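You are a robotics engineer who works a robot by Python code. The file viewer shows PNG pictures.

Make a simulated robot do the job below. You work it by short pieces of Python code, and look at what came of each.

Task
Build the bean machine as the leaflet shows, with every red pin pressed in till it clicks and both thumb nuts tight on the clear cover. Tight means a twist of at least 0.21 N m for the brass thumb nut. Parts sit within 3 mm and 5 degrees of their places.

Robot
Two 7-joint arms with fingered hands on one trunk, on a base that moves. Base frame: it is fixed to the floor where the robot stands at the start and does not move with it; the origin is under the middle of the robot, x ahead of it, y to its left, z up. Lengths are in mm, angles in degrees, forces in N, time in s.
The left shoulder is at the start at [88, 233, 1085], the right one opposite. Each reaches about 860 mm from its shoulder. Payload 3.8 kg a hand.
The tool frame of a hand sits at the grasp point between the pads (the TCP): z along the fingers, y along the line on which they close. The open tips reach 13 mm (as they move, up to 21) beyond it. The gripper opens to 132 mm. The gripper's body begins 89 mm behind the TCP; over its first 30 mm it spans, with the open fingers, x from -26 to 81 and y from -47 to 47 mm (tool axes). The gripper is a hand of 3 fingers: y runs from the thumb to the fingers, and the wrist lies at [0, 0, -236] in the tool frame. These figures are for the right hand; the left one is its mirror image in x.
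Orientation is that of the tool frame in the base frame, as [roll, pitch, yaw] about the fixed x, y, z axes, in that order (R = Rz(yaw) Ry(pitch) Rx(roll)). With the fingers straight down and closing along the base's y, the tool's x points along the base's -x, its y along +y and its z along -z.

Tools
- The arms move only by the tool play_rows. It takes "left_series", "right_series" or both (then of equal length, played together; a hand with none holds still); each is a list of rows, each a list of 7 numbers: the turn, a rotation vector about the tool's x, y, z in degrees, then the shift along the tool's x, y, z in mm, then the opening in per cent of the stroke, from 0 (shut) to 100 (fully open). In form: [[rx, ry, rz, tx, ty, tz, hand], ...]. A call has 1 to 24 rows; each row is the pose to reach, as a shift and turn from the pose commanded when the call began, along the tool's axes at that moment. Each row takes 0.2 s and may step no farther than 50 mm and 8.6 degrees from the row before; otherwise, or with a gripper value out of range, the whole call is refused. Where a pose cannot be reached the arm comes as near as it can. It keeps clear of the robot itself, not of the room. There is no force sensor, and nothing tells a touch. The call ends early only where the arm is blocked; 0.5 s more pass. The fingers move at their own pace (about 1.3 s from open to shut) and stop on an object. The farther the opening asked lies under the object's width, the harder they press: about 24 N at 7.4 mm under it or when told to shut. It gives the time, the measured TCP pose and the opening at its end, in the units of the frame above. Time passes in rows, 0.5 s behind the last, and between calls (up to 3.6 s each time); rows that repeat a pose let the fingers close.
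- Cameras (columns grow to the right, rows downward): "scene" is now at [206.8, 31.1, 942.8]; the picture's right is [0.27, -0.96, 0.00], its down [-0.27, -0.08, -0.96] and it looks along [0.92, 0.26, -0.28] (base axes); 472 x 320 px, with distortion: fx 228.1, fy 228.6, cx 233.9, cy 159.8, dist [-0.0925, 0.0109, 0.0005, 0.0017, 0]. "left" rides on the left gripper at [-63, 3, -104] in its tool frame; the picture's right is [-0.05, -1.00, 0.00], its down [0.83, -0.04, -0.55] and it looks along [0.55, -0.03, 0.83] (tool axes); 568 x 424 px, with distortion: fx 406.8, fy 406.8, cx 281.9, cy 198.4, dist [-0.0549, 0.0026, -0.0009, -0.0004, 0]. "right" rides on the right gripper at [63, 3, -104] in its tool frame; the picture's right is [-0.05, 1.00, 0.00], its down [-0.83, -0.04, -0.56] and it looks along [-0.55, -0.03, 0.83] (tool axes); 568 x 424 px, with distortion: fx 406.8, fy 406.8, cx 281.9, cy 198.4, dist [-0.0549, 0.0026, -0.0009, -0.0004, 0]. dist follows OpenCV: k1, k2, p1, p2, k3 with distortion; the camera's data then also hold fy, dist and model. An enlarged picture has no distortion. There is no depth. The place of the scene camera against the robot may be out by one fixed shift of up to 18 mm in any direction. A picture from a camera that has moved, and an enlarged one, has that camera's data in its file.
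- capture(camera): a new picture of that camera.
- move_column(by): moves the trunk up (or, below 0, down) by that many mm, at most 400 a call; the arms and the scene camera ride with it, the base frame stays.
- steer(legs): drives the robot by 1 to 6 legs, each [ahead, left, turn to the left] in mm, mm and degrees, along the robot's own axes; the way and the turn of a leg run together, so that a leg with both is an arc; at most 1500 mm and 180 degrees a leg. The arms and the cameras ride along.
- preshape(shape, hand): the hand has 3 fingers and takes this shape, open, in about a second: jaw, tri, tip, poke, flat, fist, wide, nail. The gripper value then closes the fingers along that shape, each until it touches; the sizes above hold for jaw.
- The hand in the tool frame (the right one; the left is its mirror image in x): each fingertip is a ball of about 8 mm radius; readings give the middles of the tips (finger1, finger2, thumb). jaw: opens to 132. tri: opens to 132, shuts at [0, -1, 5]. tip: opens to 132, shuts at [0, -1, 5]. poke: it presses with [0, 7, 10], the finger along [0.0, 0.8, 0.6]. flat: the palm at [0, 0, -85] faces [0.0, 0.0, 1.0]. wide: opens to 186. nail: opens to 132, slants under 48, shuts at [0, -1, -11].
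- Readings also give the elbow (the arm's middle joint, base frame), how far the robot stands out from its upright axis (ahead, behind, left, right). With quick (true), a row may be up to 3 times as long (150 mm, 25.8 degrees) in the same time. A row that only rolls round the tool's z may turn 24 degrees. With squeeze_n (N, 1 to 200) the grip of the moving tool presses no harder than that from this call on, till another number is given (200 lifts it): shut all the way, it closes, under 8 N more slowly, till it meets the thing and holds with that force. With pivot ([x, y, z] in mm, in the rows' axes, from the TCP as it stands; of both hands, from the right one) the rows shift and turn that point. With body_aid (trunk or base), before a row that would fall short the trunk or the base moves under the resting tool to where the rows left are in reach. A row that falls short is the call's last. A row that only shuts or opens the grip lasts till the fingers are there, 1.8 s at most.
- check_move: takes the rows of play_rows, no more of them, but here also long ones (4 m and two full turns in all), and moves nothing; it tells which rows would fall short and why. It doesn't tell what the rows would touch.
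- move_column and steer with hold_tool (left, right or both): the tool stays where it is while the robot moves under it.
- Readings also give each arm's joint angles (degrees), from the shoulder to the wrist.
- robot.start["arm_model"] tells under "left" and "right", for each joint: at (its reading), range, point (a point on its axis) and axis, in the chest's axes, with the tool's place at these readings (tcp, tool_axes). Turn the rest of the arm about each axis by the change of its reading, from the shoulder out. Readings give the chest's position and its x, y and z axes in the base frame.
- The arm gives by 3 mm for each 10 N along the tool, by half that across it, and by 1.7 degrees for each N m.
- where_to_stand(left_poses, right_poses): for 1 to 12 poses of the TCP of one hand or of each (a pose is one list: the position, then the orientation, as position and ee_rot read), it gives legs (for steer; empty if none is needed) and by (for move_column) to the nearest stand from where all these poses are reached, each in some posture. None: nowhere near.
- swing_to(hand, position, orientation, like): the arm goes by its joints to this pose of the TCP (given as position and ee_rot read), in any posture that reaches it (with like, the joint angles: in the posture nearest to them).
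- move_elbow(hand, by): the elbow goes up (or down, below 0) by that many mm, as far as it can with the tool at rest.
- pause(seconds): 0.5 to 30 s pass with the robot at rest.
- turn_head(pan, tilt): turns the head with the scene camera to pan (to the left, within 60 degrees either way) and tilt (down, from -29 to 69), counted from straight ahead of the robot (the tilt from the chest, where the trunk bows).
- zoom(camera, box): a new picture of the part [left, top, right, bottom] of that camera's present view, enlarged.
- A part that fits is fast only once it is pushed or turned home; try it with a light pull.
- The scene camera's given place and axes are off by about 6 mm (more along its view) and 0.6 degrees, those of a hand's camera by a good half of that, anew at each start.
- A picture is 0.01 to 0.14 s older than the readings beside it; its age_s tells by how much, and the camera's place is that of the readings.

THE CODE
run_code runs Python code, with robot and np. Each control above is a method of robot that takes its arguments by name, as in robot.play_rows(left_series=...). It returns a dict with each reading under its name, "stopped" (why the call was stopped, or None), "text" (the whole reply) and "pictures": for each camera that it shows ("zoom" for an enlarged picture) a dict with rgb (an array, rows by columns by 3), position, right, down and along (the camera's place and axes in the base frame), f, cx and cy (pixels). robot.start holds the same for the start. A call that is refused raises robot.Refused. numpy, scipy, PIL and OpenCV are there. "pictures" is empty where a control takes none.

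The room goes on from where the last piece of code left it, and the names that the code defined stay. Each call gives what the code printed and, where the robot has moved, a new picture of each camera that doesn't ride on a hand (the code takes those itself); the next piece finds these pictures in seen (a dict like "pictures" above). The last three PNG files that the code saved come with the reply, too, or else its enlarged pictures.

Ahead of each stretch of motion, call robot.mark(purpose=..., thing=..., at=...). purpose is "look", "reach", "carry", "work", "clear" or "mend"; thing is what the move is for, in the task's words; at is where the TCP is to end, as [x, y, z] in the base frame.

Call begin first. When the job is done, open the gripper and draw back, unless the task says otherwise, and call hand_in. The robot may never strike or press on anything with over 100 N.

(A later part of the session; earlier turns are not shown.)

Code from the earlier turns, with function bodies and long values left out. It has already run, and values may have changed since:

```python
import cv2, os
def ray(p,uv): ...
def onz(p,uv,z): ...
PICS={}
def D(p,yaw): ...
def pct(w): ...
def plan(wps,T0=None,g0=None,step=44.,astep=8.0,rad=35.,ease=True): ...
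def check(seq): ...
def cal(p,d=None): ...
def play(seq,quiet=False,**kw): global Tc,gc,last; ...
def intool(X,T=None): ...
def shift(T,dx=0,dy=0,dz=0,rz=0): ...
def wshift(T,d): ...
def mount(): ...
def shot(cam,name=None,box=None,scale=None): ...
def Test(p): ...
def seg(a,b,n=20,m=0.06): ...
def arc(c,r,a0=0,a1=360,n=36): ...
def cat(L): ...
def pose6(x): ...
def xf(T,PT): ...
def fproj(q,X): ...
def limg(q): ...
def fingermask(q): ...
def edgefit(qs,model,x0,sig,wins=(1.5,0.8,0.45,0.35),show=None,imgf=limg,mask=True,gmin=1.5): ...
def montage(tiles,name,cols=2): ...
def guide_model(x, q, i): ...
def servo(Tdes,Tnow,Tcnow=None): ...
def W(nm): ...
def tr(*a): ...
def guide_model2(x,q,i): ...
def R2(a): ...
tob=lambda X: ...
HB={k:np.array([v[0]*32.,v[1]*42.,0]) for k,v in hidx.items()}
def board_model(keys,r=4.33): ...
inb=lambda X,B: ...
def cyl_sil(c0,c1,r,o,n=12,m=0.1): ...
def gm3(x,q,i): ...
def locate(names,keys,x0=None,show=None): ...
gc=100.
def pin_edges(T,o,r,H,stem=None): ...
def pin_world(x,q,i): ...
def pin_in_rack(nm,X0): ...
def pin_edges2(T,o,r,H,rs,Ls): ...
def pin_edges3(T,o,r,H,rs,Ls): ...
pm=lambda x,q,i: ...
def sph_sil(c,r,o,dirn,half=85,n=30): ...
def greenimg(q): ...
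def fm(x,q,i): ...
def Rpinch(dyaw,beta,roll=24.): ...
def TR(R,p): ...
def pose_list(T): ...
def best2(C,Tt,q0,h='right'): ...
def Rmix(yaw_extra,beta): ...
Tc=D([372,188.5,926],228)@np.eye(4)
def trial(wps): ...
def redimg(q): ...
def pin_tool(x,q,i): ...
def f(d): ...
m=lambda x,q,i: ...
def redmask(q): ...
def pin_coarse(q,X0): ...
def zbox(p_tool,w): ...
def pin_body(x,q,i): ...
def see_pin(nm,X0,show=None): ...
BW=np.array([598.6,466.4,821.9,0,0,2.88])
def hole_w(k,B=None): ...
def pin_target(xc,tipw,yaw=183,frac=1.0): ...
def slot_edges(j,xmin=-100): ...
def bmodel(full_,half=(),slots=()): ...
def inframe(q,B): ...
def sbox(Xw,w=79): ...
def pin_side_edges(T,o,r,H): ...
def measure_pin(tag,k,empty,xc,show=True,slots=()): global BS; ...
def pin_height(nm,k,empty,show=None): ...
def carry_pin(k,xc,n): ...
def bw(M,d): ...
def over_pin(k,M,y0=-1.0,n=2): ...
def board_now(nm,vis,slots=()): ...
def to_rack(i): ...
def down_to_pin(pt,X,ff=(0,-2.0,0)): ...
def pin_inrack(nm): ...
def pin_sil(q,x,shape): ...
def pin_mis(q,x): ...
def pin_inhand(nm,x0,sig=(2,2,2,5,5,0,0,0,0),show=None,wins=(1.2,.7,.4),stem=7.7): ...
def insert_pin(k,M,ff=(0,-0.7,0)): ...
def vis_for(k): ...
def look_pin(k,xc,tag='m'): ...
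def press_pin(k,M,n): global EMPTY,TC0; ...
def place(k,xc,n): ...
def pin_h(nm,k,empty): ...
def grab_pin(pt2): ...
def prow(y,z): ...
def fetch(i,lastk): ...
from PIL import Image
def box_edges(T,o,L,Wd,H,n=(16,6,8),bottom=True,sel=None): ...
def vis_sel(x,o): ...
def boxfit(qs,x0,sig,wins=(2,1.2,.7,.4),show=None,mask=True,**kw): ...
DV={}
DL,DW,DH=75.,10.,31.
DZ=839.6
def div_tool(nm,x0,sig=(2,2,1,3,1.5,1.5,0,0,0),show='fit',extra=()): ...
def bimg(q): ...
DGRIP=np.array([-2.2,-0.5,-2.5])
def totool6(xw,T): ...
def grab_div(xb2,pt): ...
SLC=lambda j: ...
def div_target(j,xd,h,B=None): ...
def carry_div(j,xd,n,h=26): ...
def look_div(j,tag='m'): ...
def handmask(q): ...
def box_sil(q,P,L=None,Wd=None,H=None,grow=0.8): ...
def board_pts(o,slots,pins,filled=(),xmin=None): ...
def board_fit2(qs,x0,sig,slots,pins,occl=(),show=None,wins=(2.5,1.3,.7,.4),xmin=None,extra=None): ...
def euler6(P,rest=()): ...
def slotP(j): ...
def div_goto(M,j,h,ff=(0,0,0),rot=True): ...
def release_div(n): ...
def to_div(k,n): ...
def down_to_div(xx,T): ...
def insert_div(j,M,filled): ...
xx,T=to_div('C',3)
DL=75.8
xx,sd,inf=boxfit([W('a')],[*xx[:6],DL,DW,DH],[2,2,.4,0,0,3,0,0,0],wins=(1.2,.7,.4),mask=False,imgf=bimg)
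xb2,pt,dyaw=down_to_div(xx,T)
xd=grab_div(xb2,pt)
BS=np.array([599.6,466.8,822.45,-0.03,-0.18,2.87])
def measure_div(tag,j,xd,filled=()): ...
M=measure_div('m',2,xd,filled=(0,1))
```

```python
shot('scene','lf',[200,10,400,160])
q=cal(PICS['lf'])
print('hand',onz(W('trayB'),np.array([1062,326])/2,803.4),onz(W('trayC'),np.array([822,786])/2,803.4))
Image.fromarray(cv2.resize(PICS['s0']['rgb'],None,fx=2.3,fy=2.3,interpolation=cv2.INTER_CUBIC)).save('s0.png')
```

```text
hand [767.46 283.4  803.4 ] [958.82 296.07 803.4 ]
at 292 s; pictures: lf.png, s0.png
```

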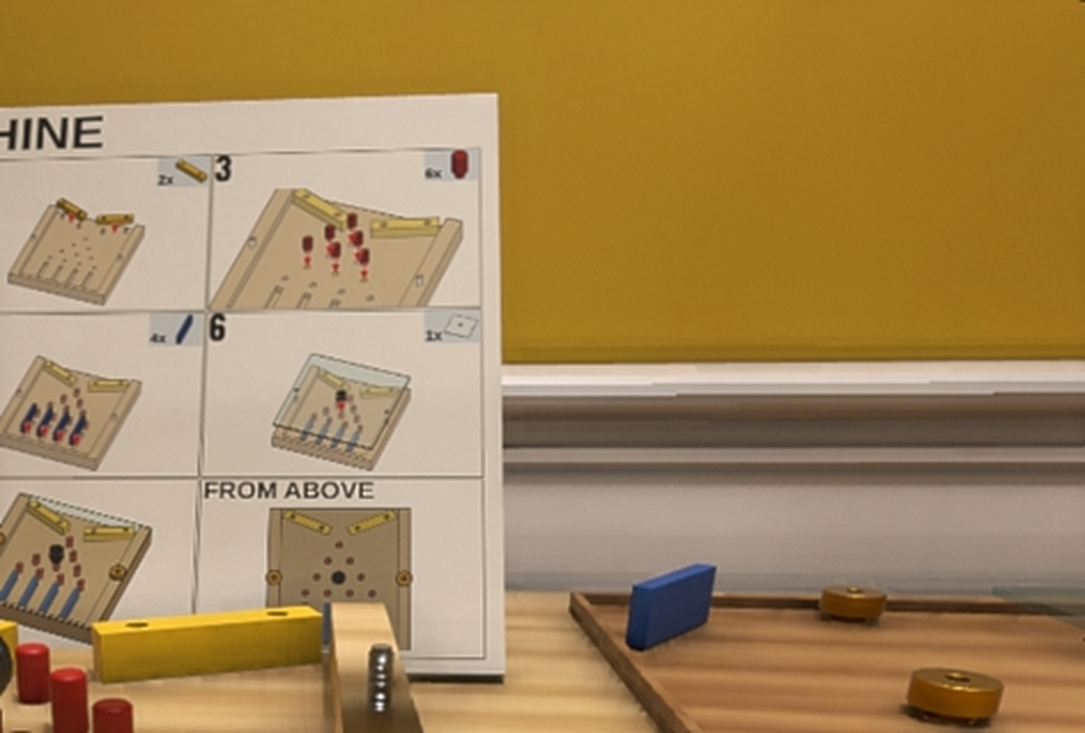

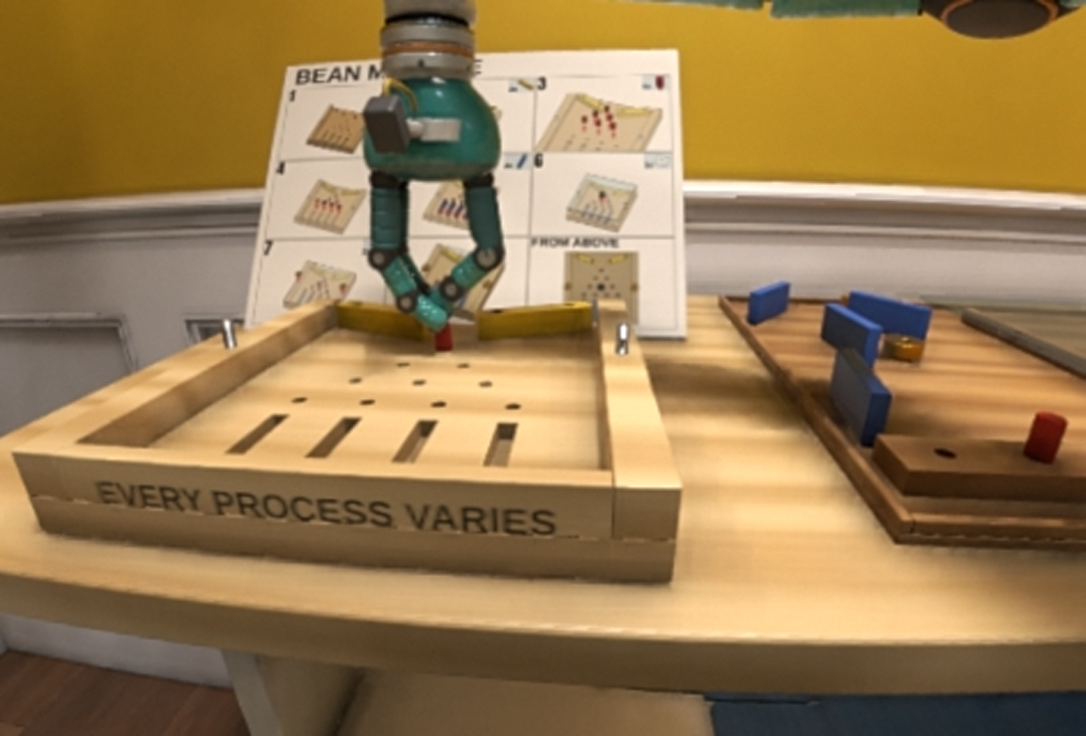

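```python
o,v=ray(q,np.array([497,93])/2.3);print('top corner',o+v*(287-o[1])/v[1], onz(q,np.array([505,681])/2.3,803.4))
release_div(3)
x=DV['D'];yaw=180+x[5]
Th=shift(D([x[0],x[1],872],yaw),2.2,0.5,0);Th[:3,3]+=[2.5,0,0]
robot.mark(purpose='reach',thing='blue divider 4',at=[round(x[0]),round(x[1]),837])
p0=Tc[:3,3].copy()
seq=[(wshift(Tc,[0,0,10]),gc)]
wps=[(D([p0[0],p0[1],888],183),None),(D([612,343,905],165),pct(22)),(D([730,200,900],146),None),(wshift(Th,[-10,0,20]),None),(Th,None)]
seq=seq+plan(wps,T0=seq[0][0],g0=gc,step=46,rad=50);print(check(seq))
play(seq)
shot('right','a');PICS['trayD']=PICS['a']
xx,sd,inf=boxfit([W('a')],[*x[:6],DL,DW,DH],[5,5,.4,0,0,3,0,0,0],wins=(6,4,2.5,1.2,.7,.4),show='fit',mask=False,imgf=bimg)
T=Test(PICS['a']);print(xx,inf,'tool',intool(xx[:3],T))
```

```text
top corner [ 940.27  287.   1070.02] [764.98 281.9  803.4 ]
every row is in reach
right fingertips at the last pose, as now bent (base frame): [[840.0, 213.0, 868.0], [859.0, 199.0, 868.0], [828.0, 178.0, 869.0]]
t 296.1 pos [840.8, 191.2, 872.1] [179.8, -0.4, 142.0] w 23.6 err [ 0.2 -3.   0.1] [ 0.4   0.19 -0.3 ]
[838.   193.5  839.86   0.     0.   -38.18  75.8   10.    31.  ] (56, 0.086) tool [ 2.63  0.36 32.98]
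at 296 s; pictures: scene, a.png, fit.png
```

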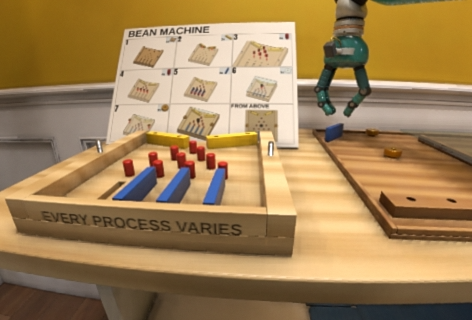

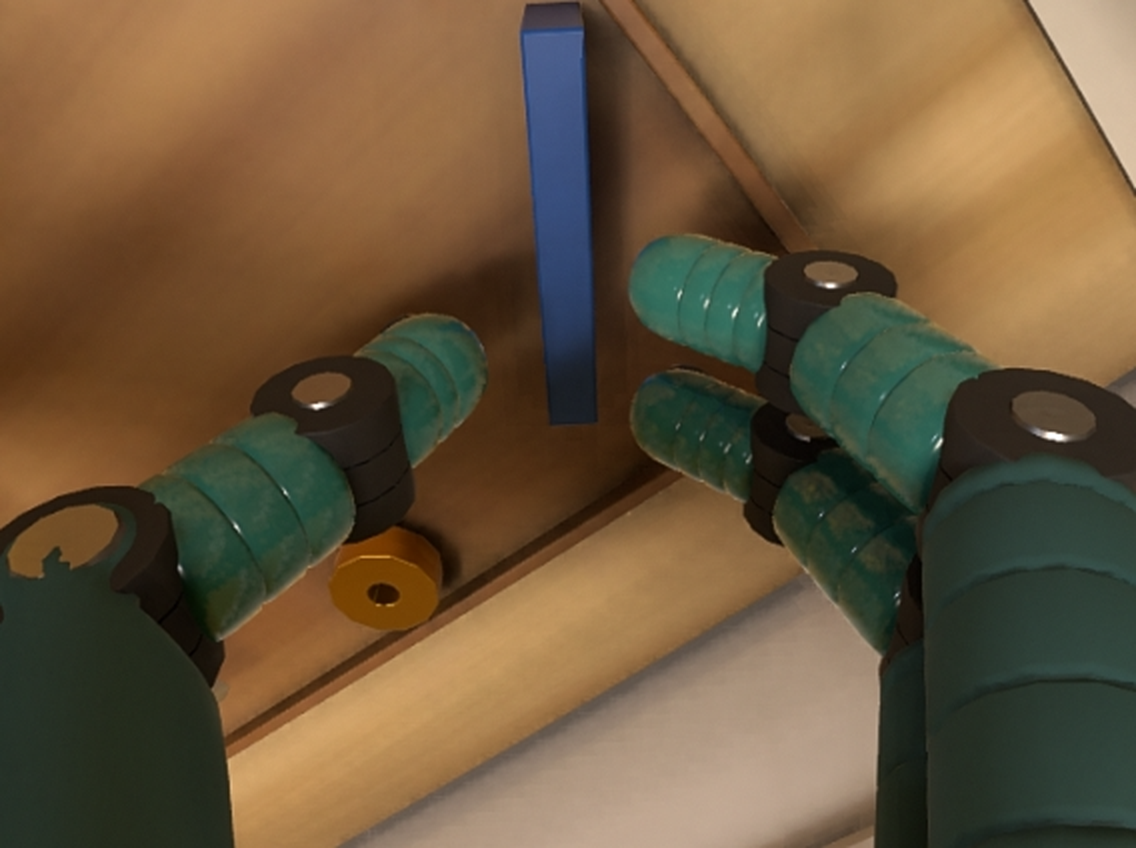

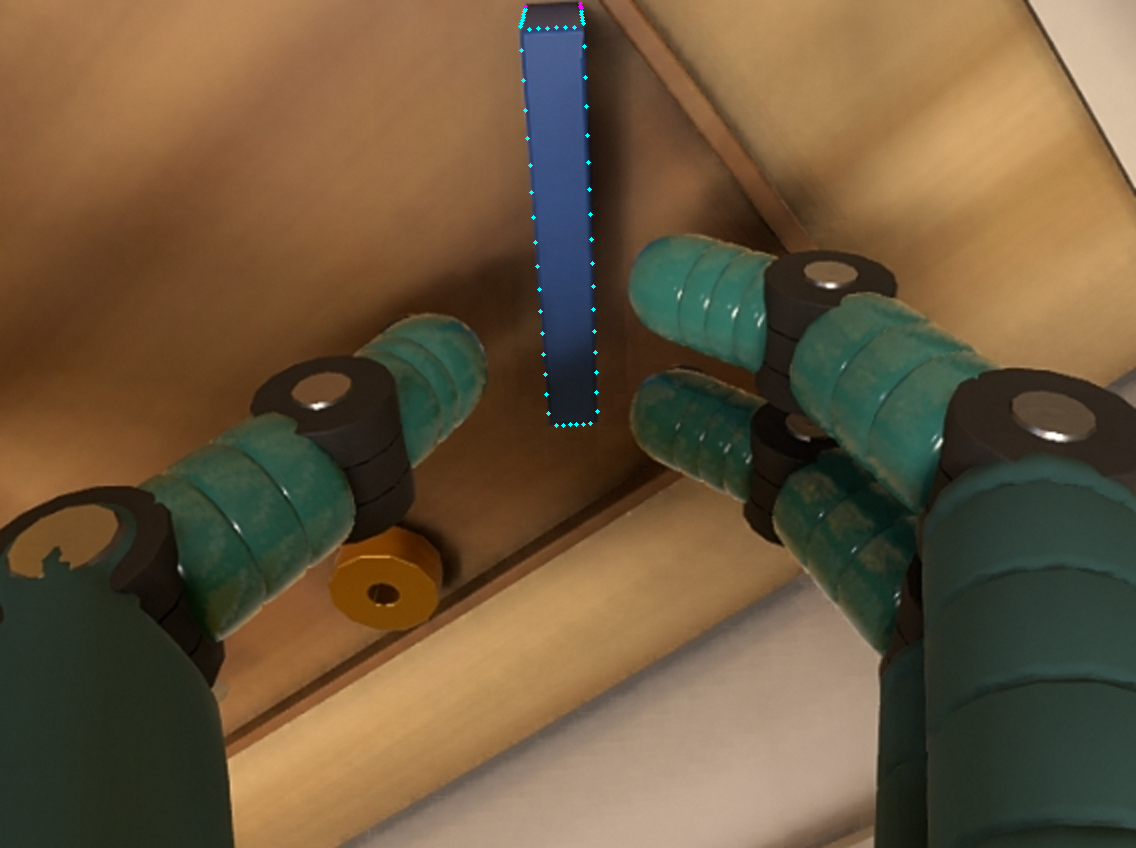

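```python
shot('right','nut2zD',[145,240,245,320])
xb2,pt,dyaw=down_to_div(xx,T)
xd=grab_div(xb2,pt)
assert np.linalg.norm(xd[:3]-DGRIP)<3.5 and abs(xd[3]%360-180)<6
OFF=np.array([0,0.5,4.5])
x=xd.copy();x[3]=180+((x[3]%360)-180)*1.0;x[4]*=0.5
Th=wshift(div_target(3,x,26),-OFF)
robot.mark(purpose='carry',thing='blue divider 4',at=(Th[:3,3]-[0,0,36]).round().tolist())
T0=Tc.copy()
seq=[(wshift(T0,[0,0,4]),gc),(wshift(T0,[0,0,16]),gc)]
wps=[(wshift(T0,[-8,0,55]),None),(D([730,200,905],146),None),(D([612,343,914],165),None),(wshift(Th,[0,0,26]),None),(Th,None)]
seq+=plan(wps,T0=seq[-1][0],step=44,rad=45)
play(seq)
look_div(3);M=measure_div('m',3,xd,filled=(0,1,2))
```

```text
t 297.0 pos [836.2, 197.1, 836.8] [179.7, -0.3, 142.0] w 23.6 err [-1.1 -0.8  0.3] [ 0.42  0.05 -0.08]
[838.11 194.14 839.85   0.     0.   -38.23  75.8   10.    31.  ] (60, 0.059) tool [-2.83 -1.26 -2.73] dyaw -0.2130004413518236
t 299.2 pos [835.1, 196.6, 836.4] [179.7, -0.3, 142.0] w 10.4 err [-1.8 -0.8 -0.1] [ 0.42  0.05 -0.08]
gripped [  -3.92   -0.86   -3.83  178.37    0.23 -179.57] (59, 0.056) [[12.1, 10.4, 3.8], [-12.1, 11.1, 5.0], [-0.1, -12.4, 2.7]]
t 302.9 pos [501.8, 524.6, 874.4] [177.9, -0.4, -177.0] w 9.8 err [ 0.1 -0.4  3.8] [ 0.45  0.32 -0.32]
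m board [599.25 466.77 822.09   0.01  -0.01   2.83] (178, 0.154) scene [599.57 466.86 822.5   -0.03  -0.18   2.87] (66, 0.152) 
 inhand [  -3.9    -0.3    -3.9   177.31   -0.38 -180.1 ] (57, 0.068) 
 hand bot [-1.24 -1.69 25.04] [-0.67  0.78  0.28] joint bot [-1.23 -1.9  25.18] [-1.    0.77  0.16] (114, 0.128)
at 303 s; pictures: scene, m2.png, fitb.png, fit.png
```

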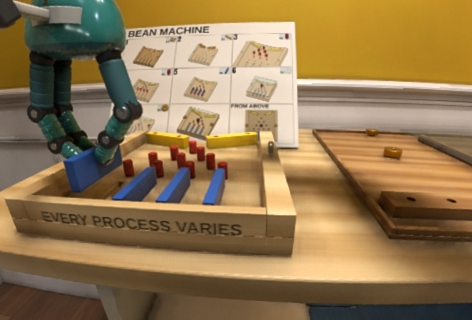

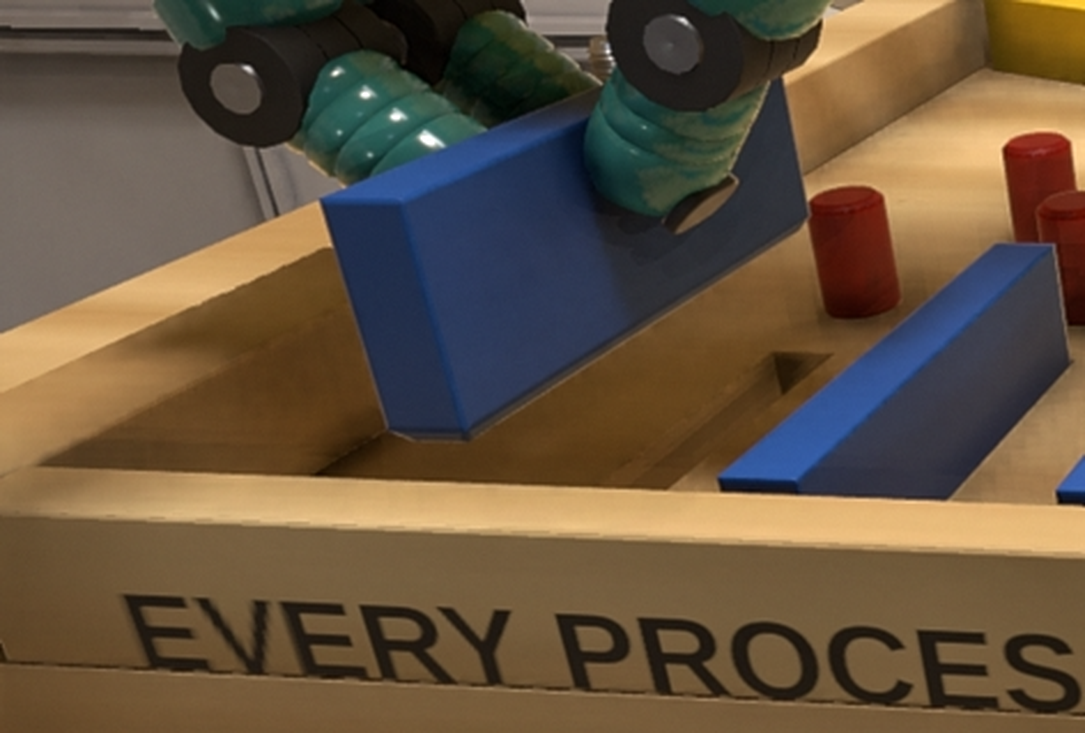

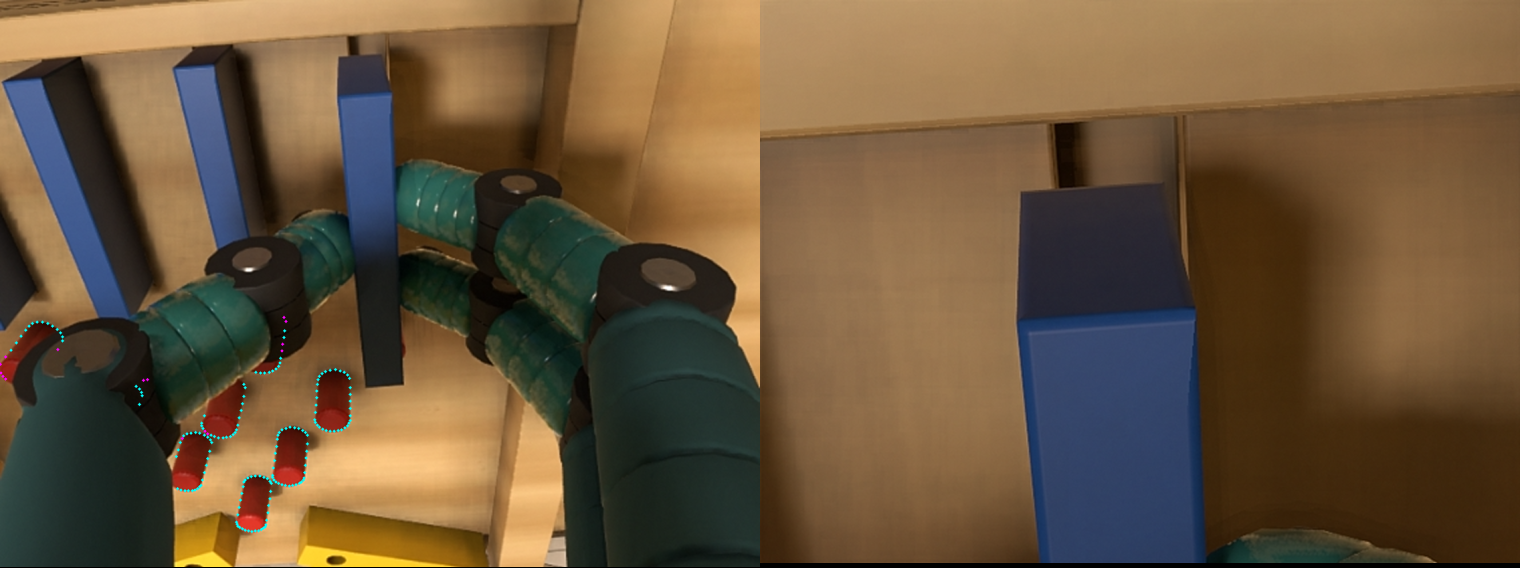

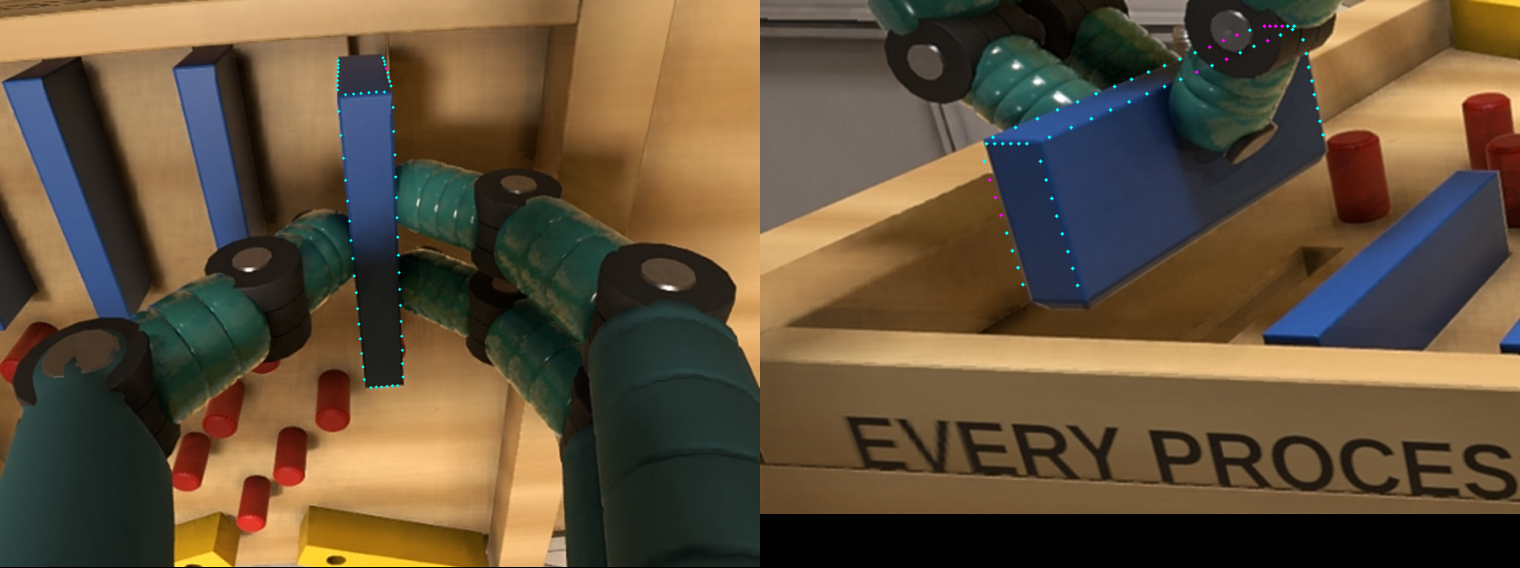

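```python
M2=insert_div(3,M,(0,1,2))
```

```text
t 304.2 pos [503.8, 526.8, 851.9] [176.9, 0.6, -177.1] w 9.8 err [1.1 0.5 3.5] [ 0.48  0.1  -0.23]
m board [599.42 466.65 821.97   0.02   0.06   2.88] (162, 0.153) scene [599.58 466.86 822.49  -0.03  -0.18   2.87] (36, 0.062) 
 inhand [  -3.94   -0.43   -4.11  176.99   -0.2  -179.81] (58, 0.066) 
 hand bot [1.1  0.98 2.57] [ 0.06 -0.41 -0.08] joint bot [0.68 1.1  3.04] [ 0.15 -0.06  0.09] (109, 0.093)
t 305.4 pos [502.8, 524.6, 837.7] [176.8, 0.6, -177.0] w 10.2 err [0.9 0.  5.6] [ 0.58  0.1  -0.13]
n board [599.36 466.33 821.74   0.03   0.1    2.82] (149, 0.147) scene [599.53 466.92 822.47  -0.03  -0.18   2.87] (13, 0.075) 
 inhand [  -4.14   -0.11   -4.47  176.11    0.21 -180.09] (53, 0.067) 
 hand bot [  0.59  -0.26 -10.52] [-0.69 -0.89  0.22] joint bot [ 0.11  0.13 -9.97] [-0.03 -0.5   0.31] (93, 0.12)
at 305 s; pictures: scene, n2.png, fitb.png, fit.png
```

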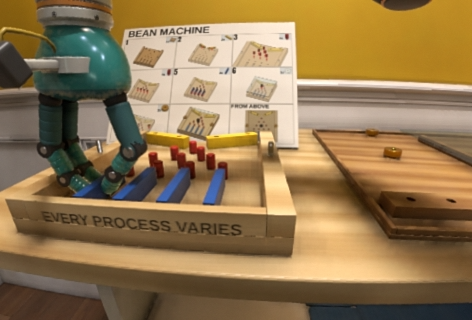

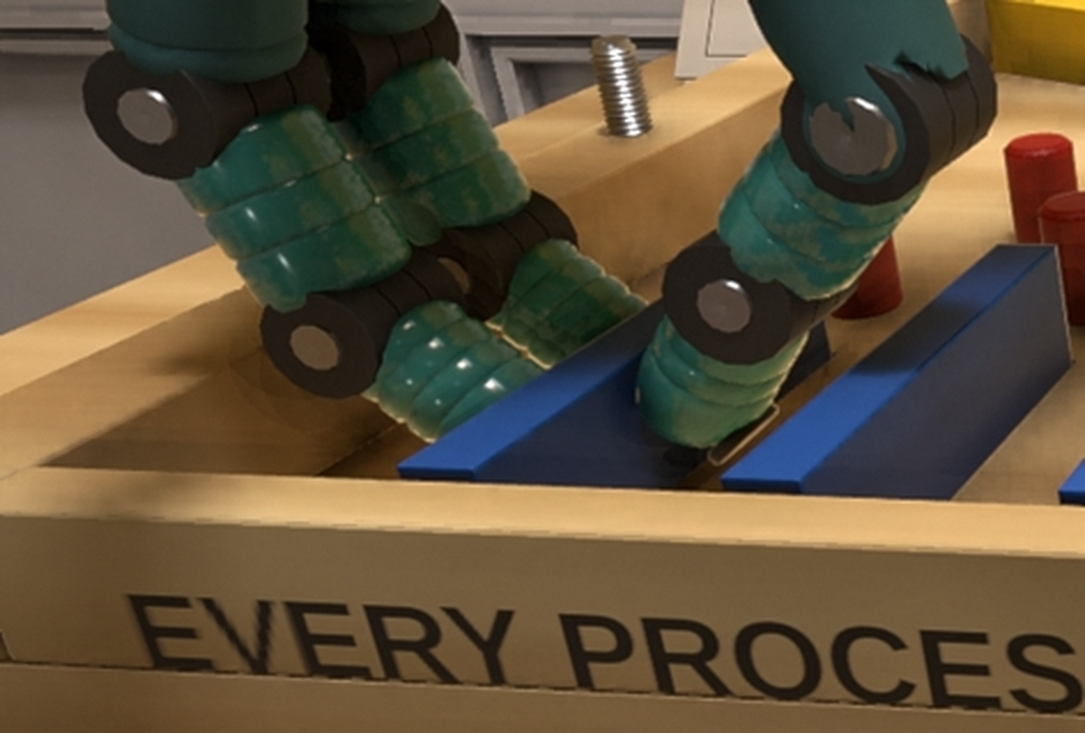

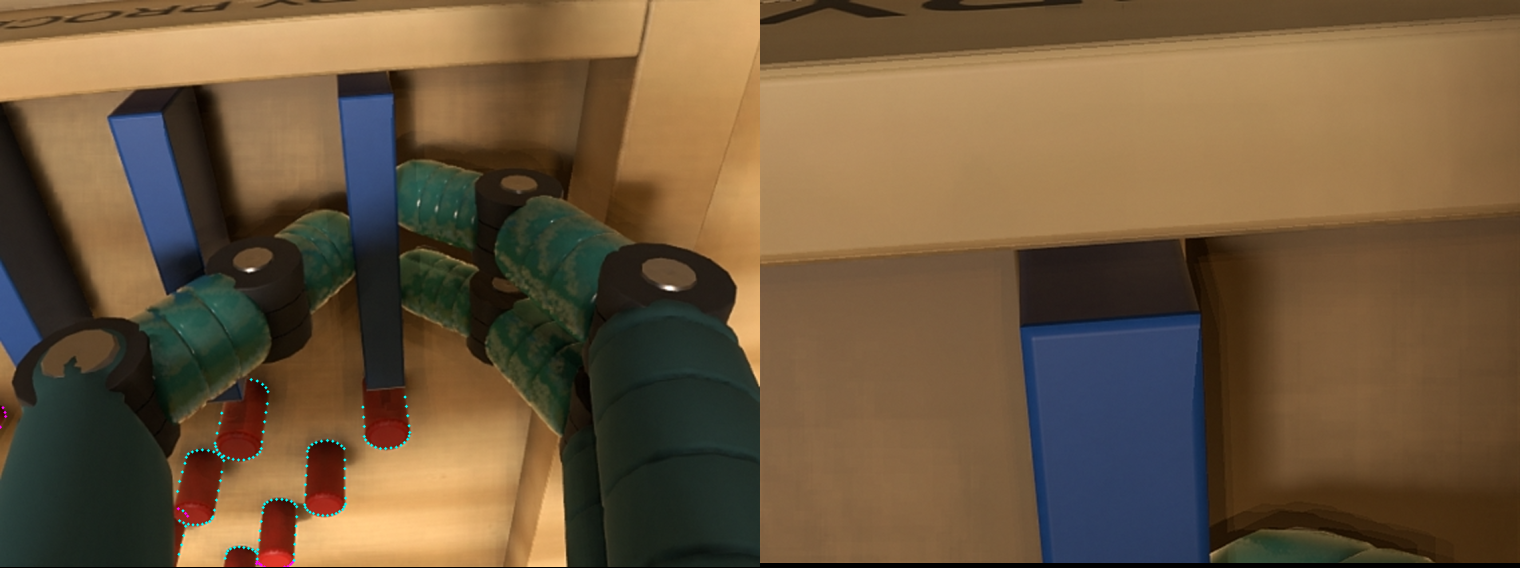

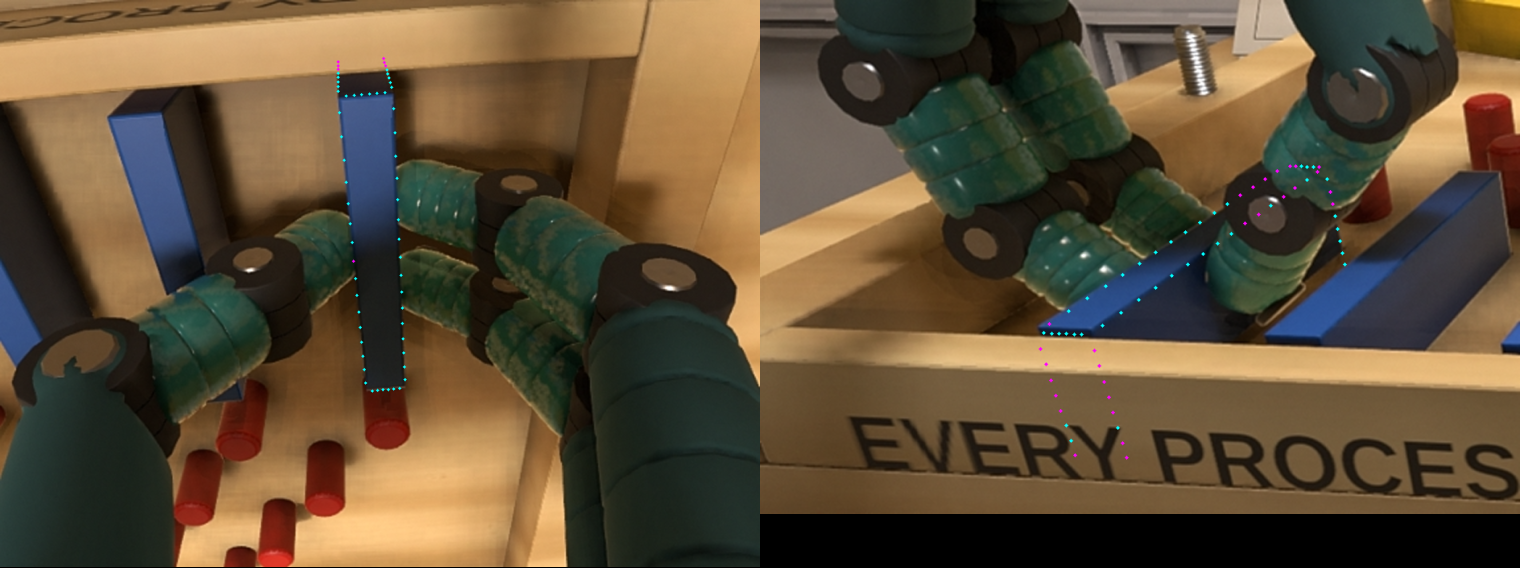

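```python
shot('scene','lf6',[232,74,296,118])
shot('scene','lf7',[228,106,296,152])
tiles=[]
for n in ['A1','A2','A3','A4','B0','C0','C1','R0','z5','z6','R1','C2']:
    im=cv2.resize(PICS[n]['rgb'],(472,330)).copy();cv2.putText(im,n,(5,25),0,0.9,(255,255,255),2);tiles.append(im)
Image.fromarray(np.vstack([np.hstack(tiles[i:i+3]) for i in range(0,12,3)])).save('old.png')
```

```text
at 305 s; pictures: lf6.png, lf7.png, old.png
```

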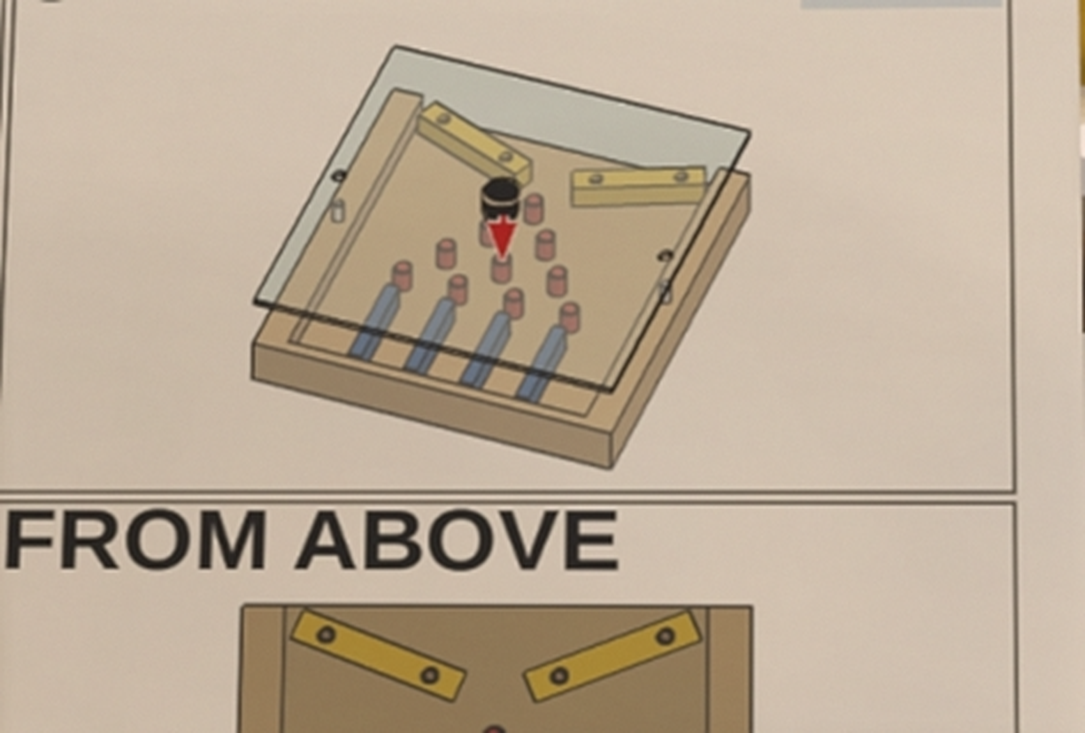

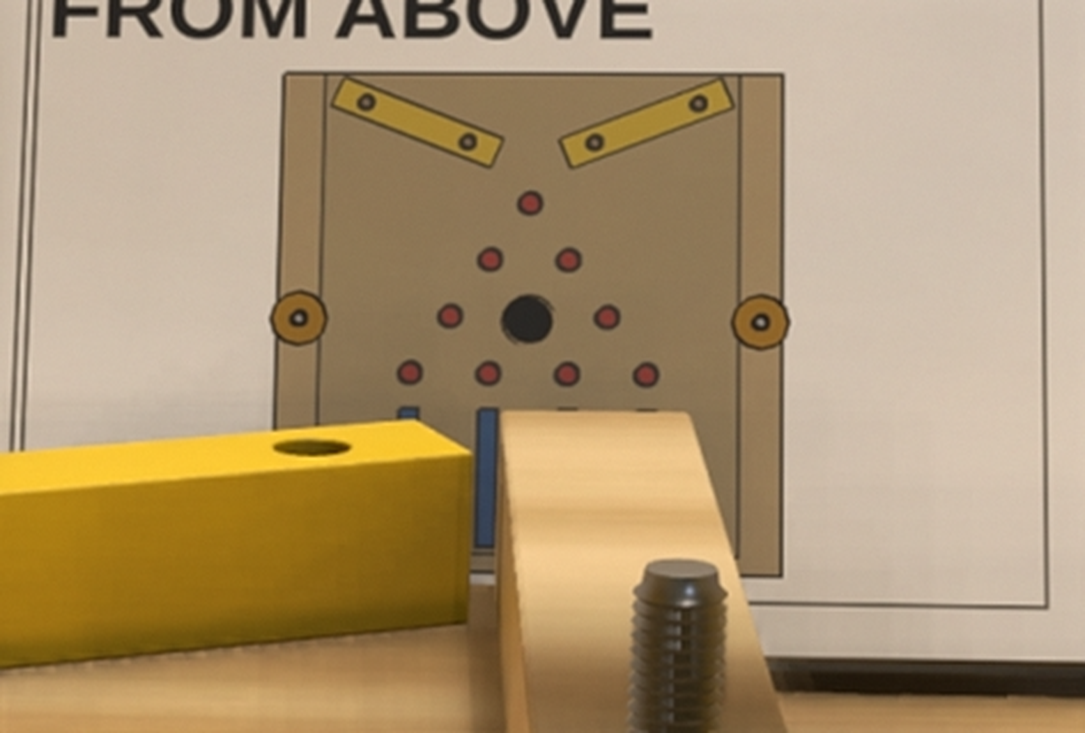

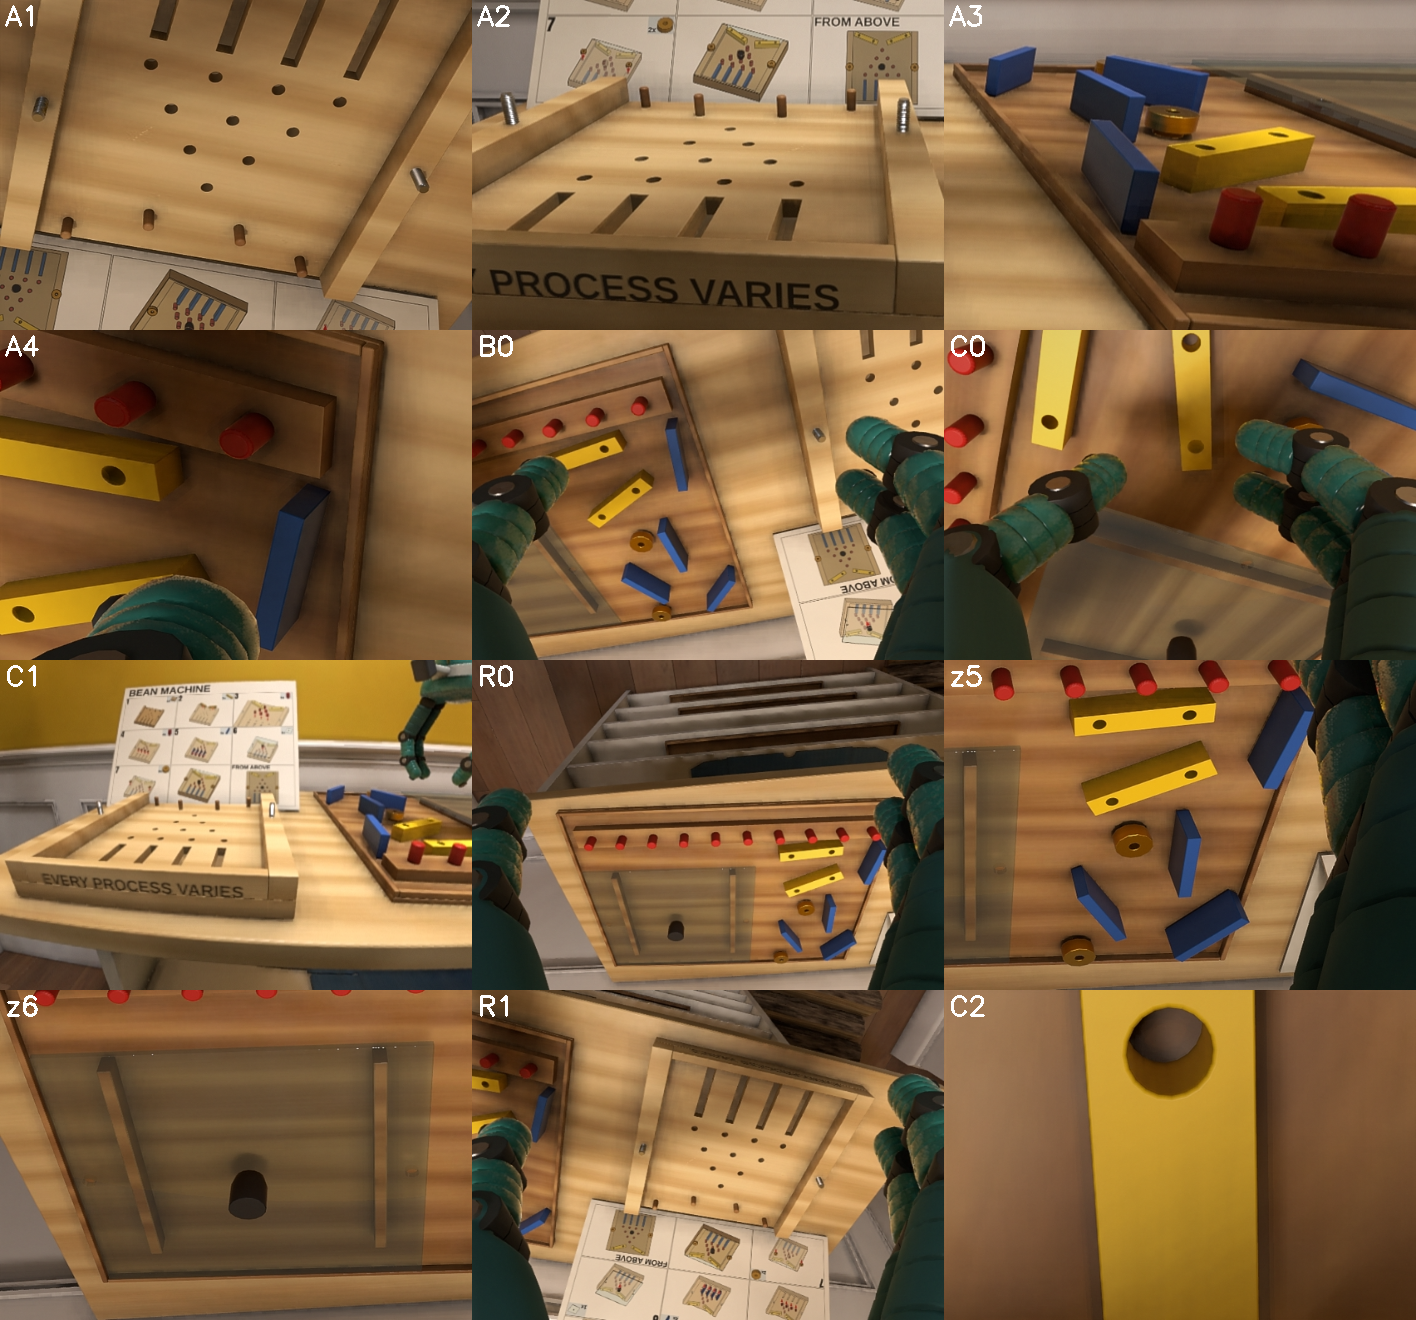

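```python
release_div(4)
Th=D([735,-107,945],181)
robot.mark(purpose='reach',thing='clear cover (knob)',at=[735,-107,850])
p0=Tc[:3,3].copy()
seq=[(wshift(Tc,[0,0,10]),gc)]
wps=[(D([p0[0],p0[1],890],183),None),(D([575,340,925],183),pct(28)),(D([715,-50,955],181.5),pct(42)),(Th,None)]
seq=seq+plan(wps,T0=seq[0][0],g0=gc,step=48,rad=50);print(len(seq),check(seq))
play(seq)
shot('scene','q',[55,120,305,260])
shot('right','cvA')
```

```text
17 every row is in reach
right fingertips at the last pose, as now bent (base frame): [[720.0, -92.0, 938.0], [744.0, -91.0, 938.0], [732.0, -127.0, 939.0]]
t 310.4 pos [731.4, -109.5, 944.2] [179.2, -0.3, -179.3] w 41.9 err [-3.6 -2.5 -0.8] [ 0.8   0.31 -0.3 ]
at 310 s; pictures: scene, q.png, cvA.png
```

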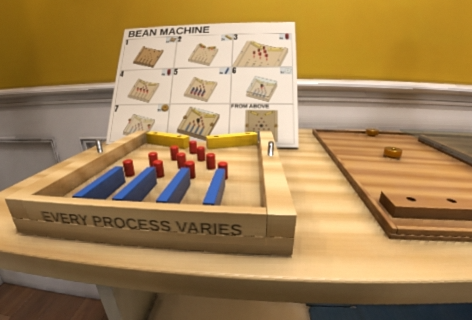

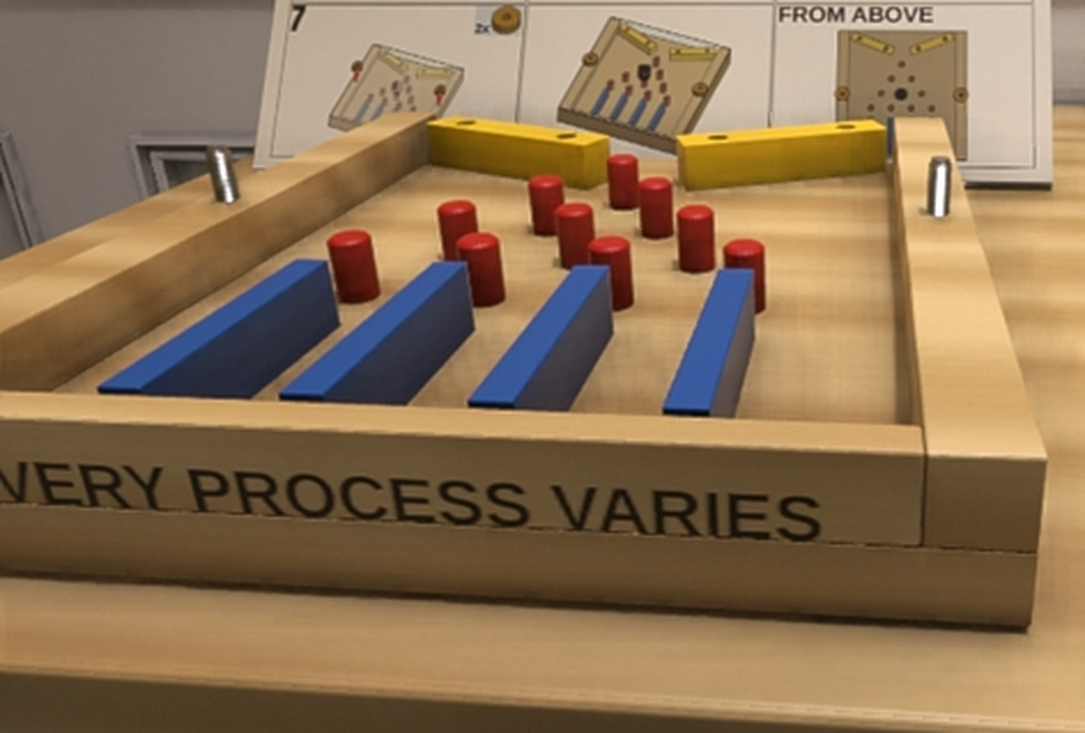

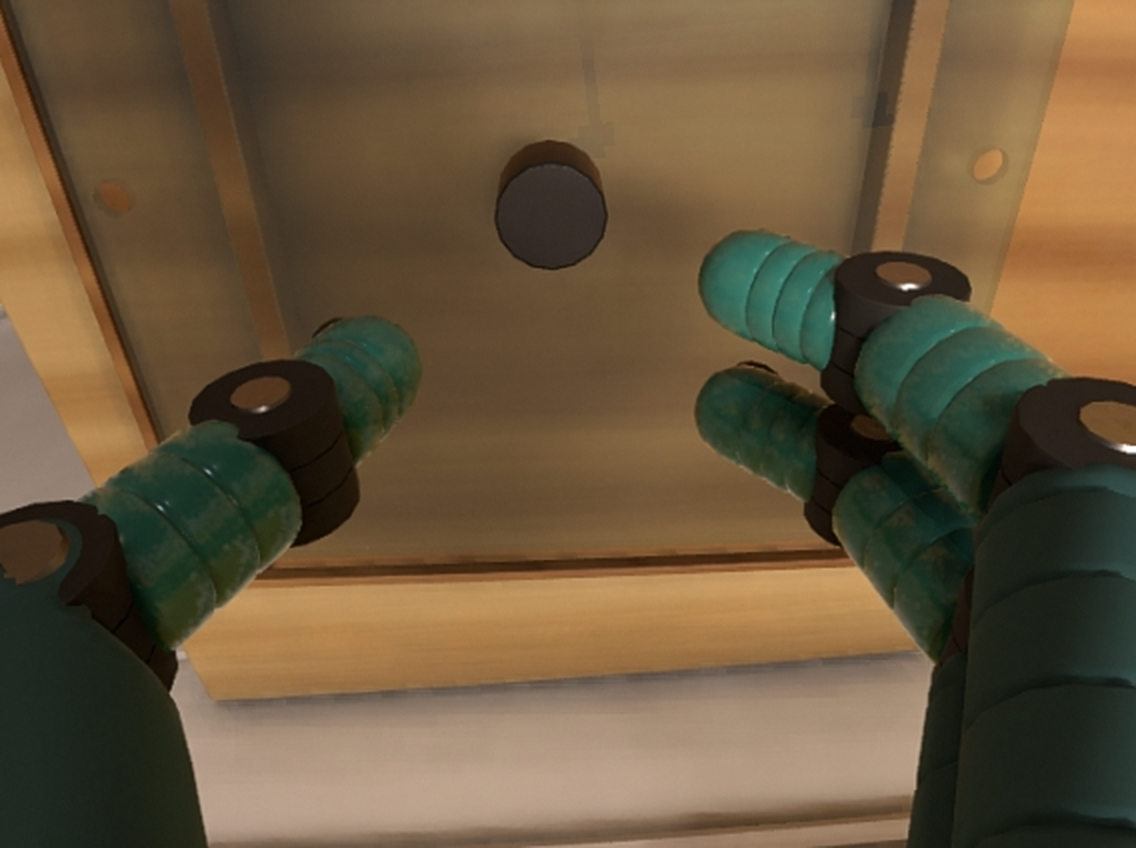

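```python
shot('right','cvR',[10,62,105,133]);shot('right','cvL',[447,47,542,118]);shot('right','cvK',[222,60,330,141])
```

```text
at 310 s; pictures: cvR.png, cvL.png, cvK.png
```

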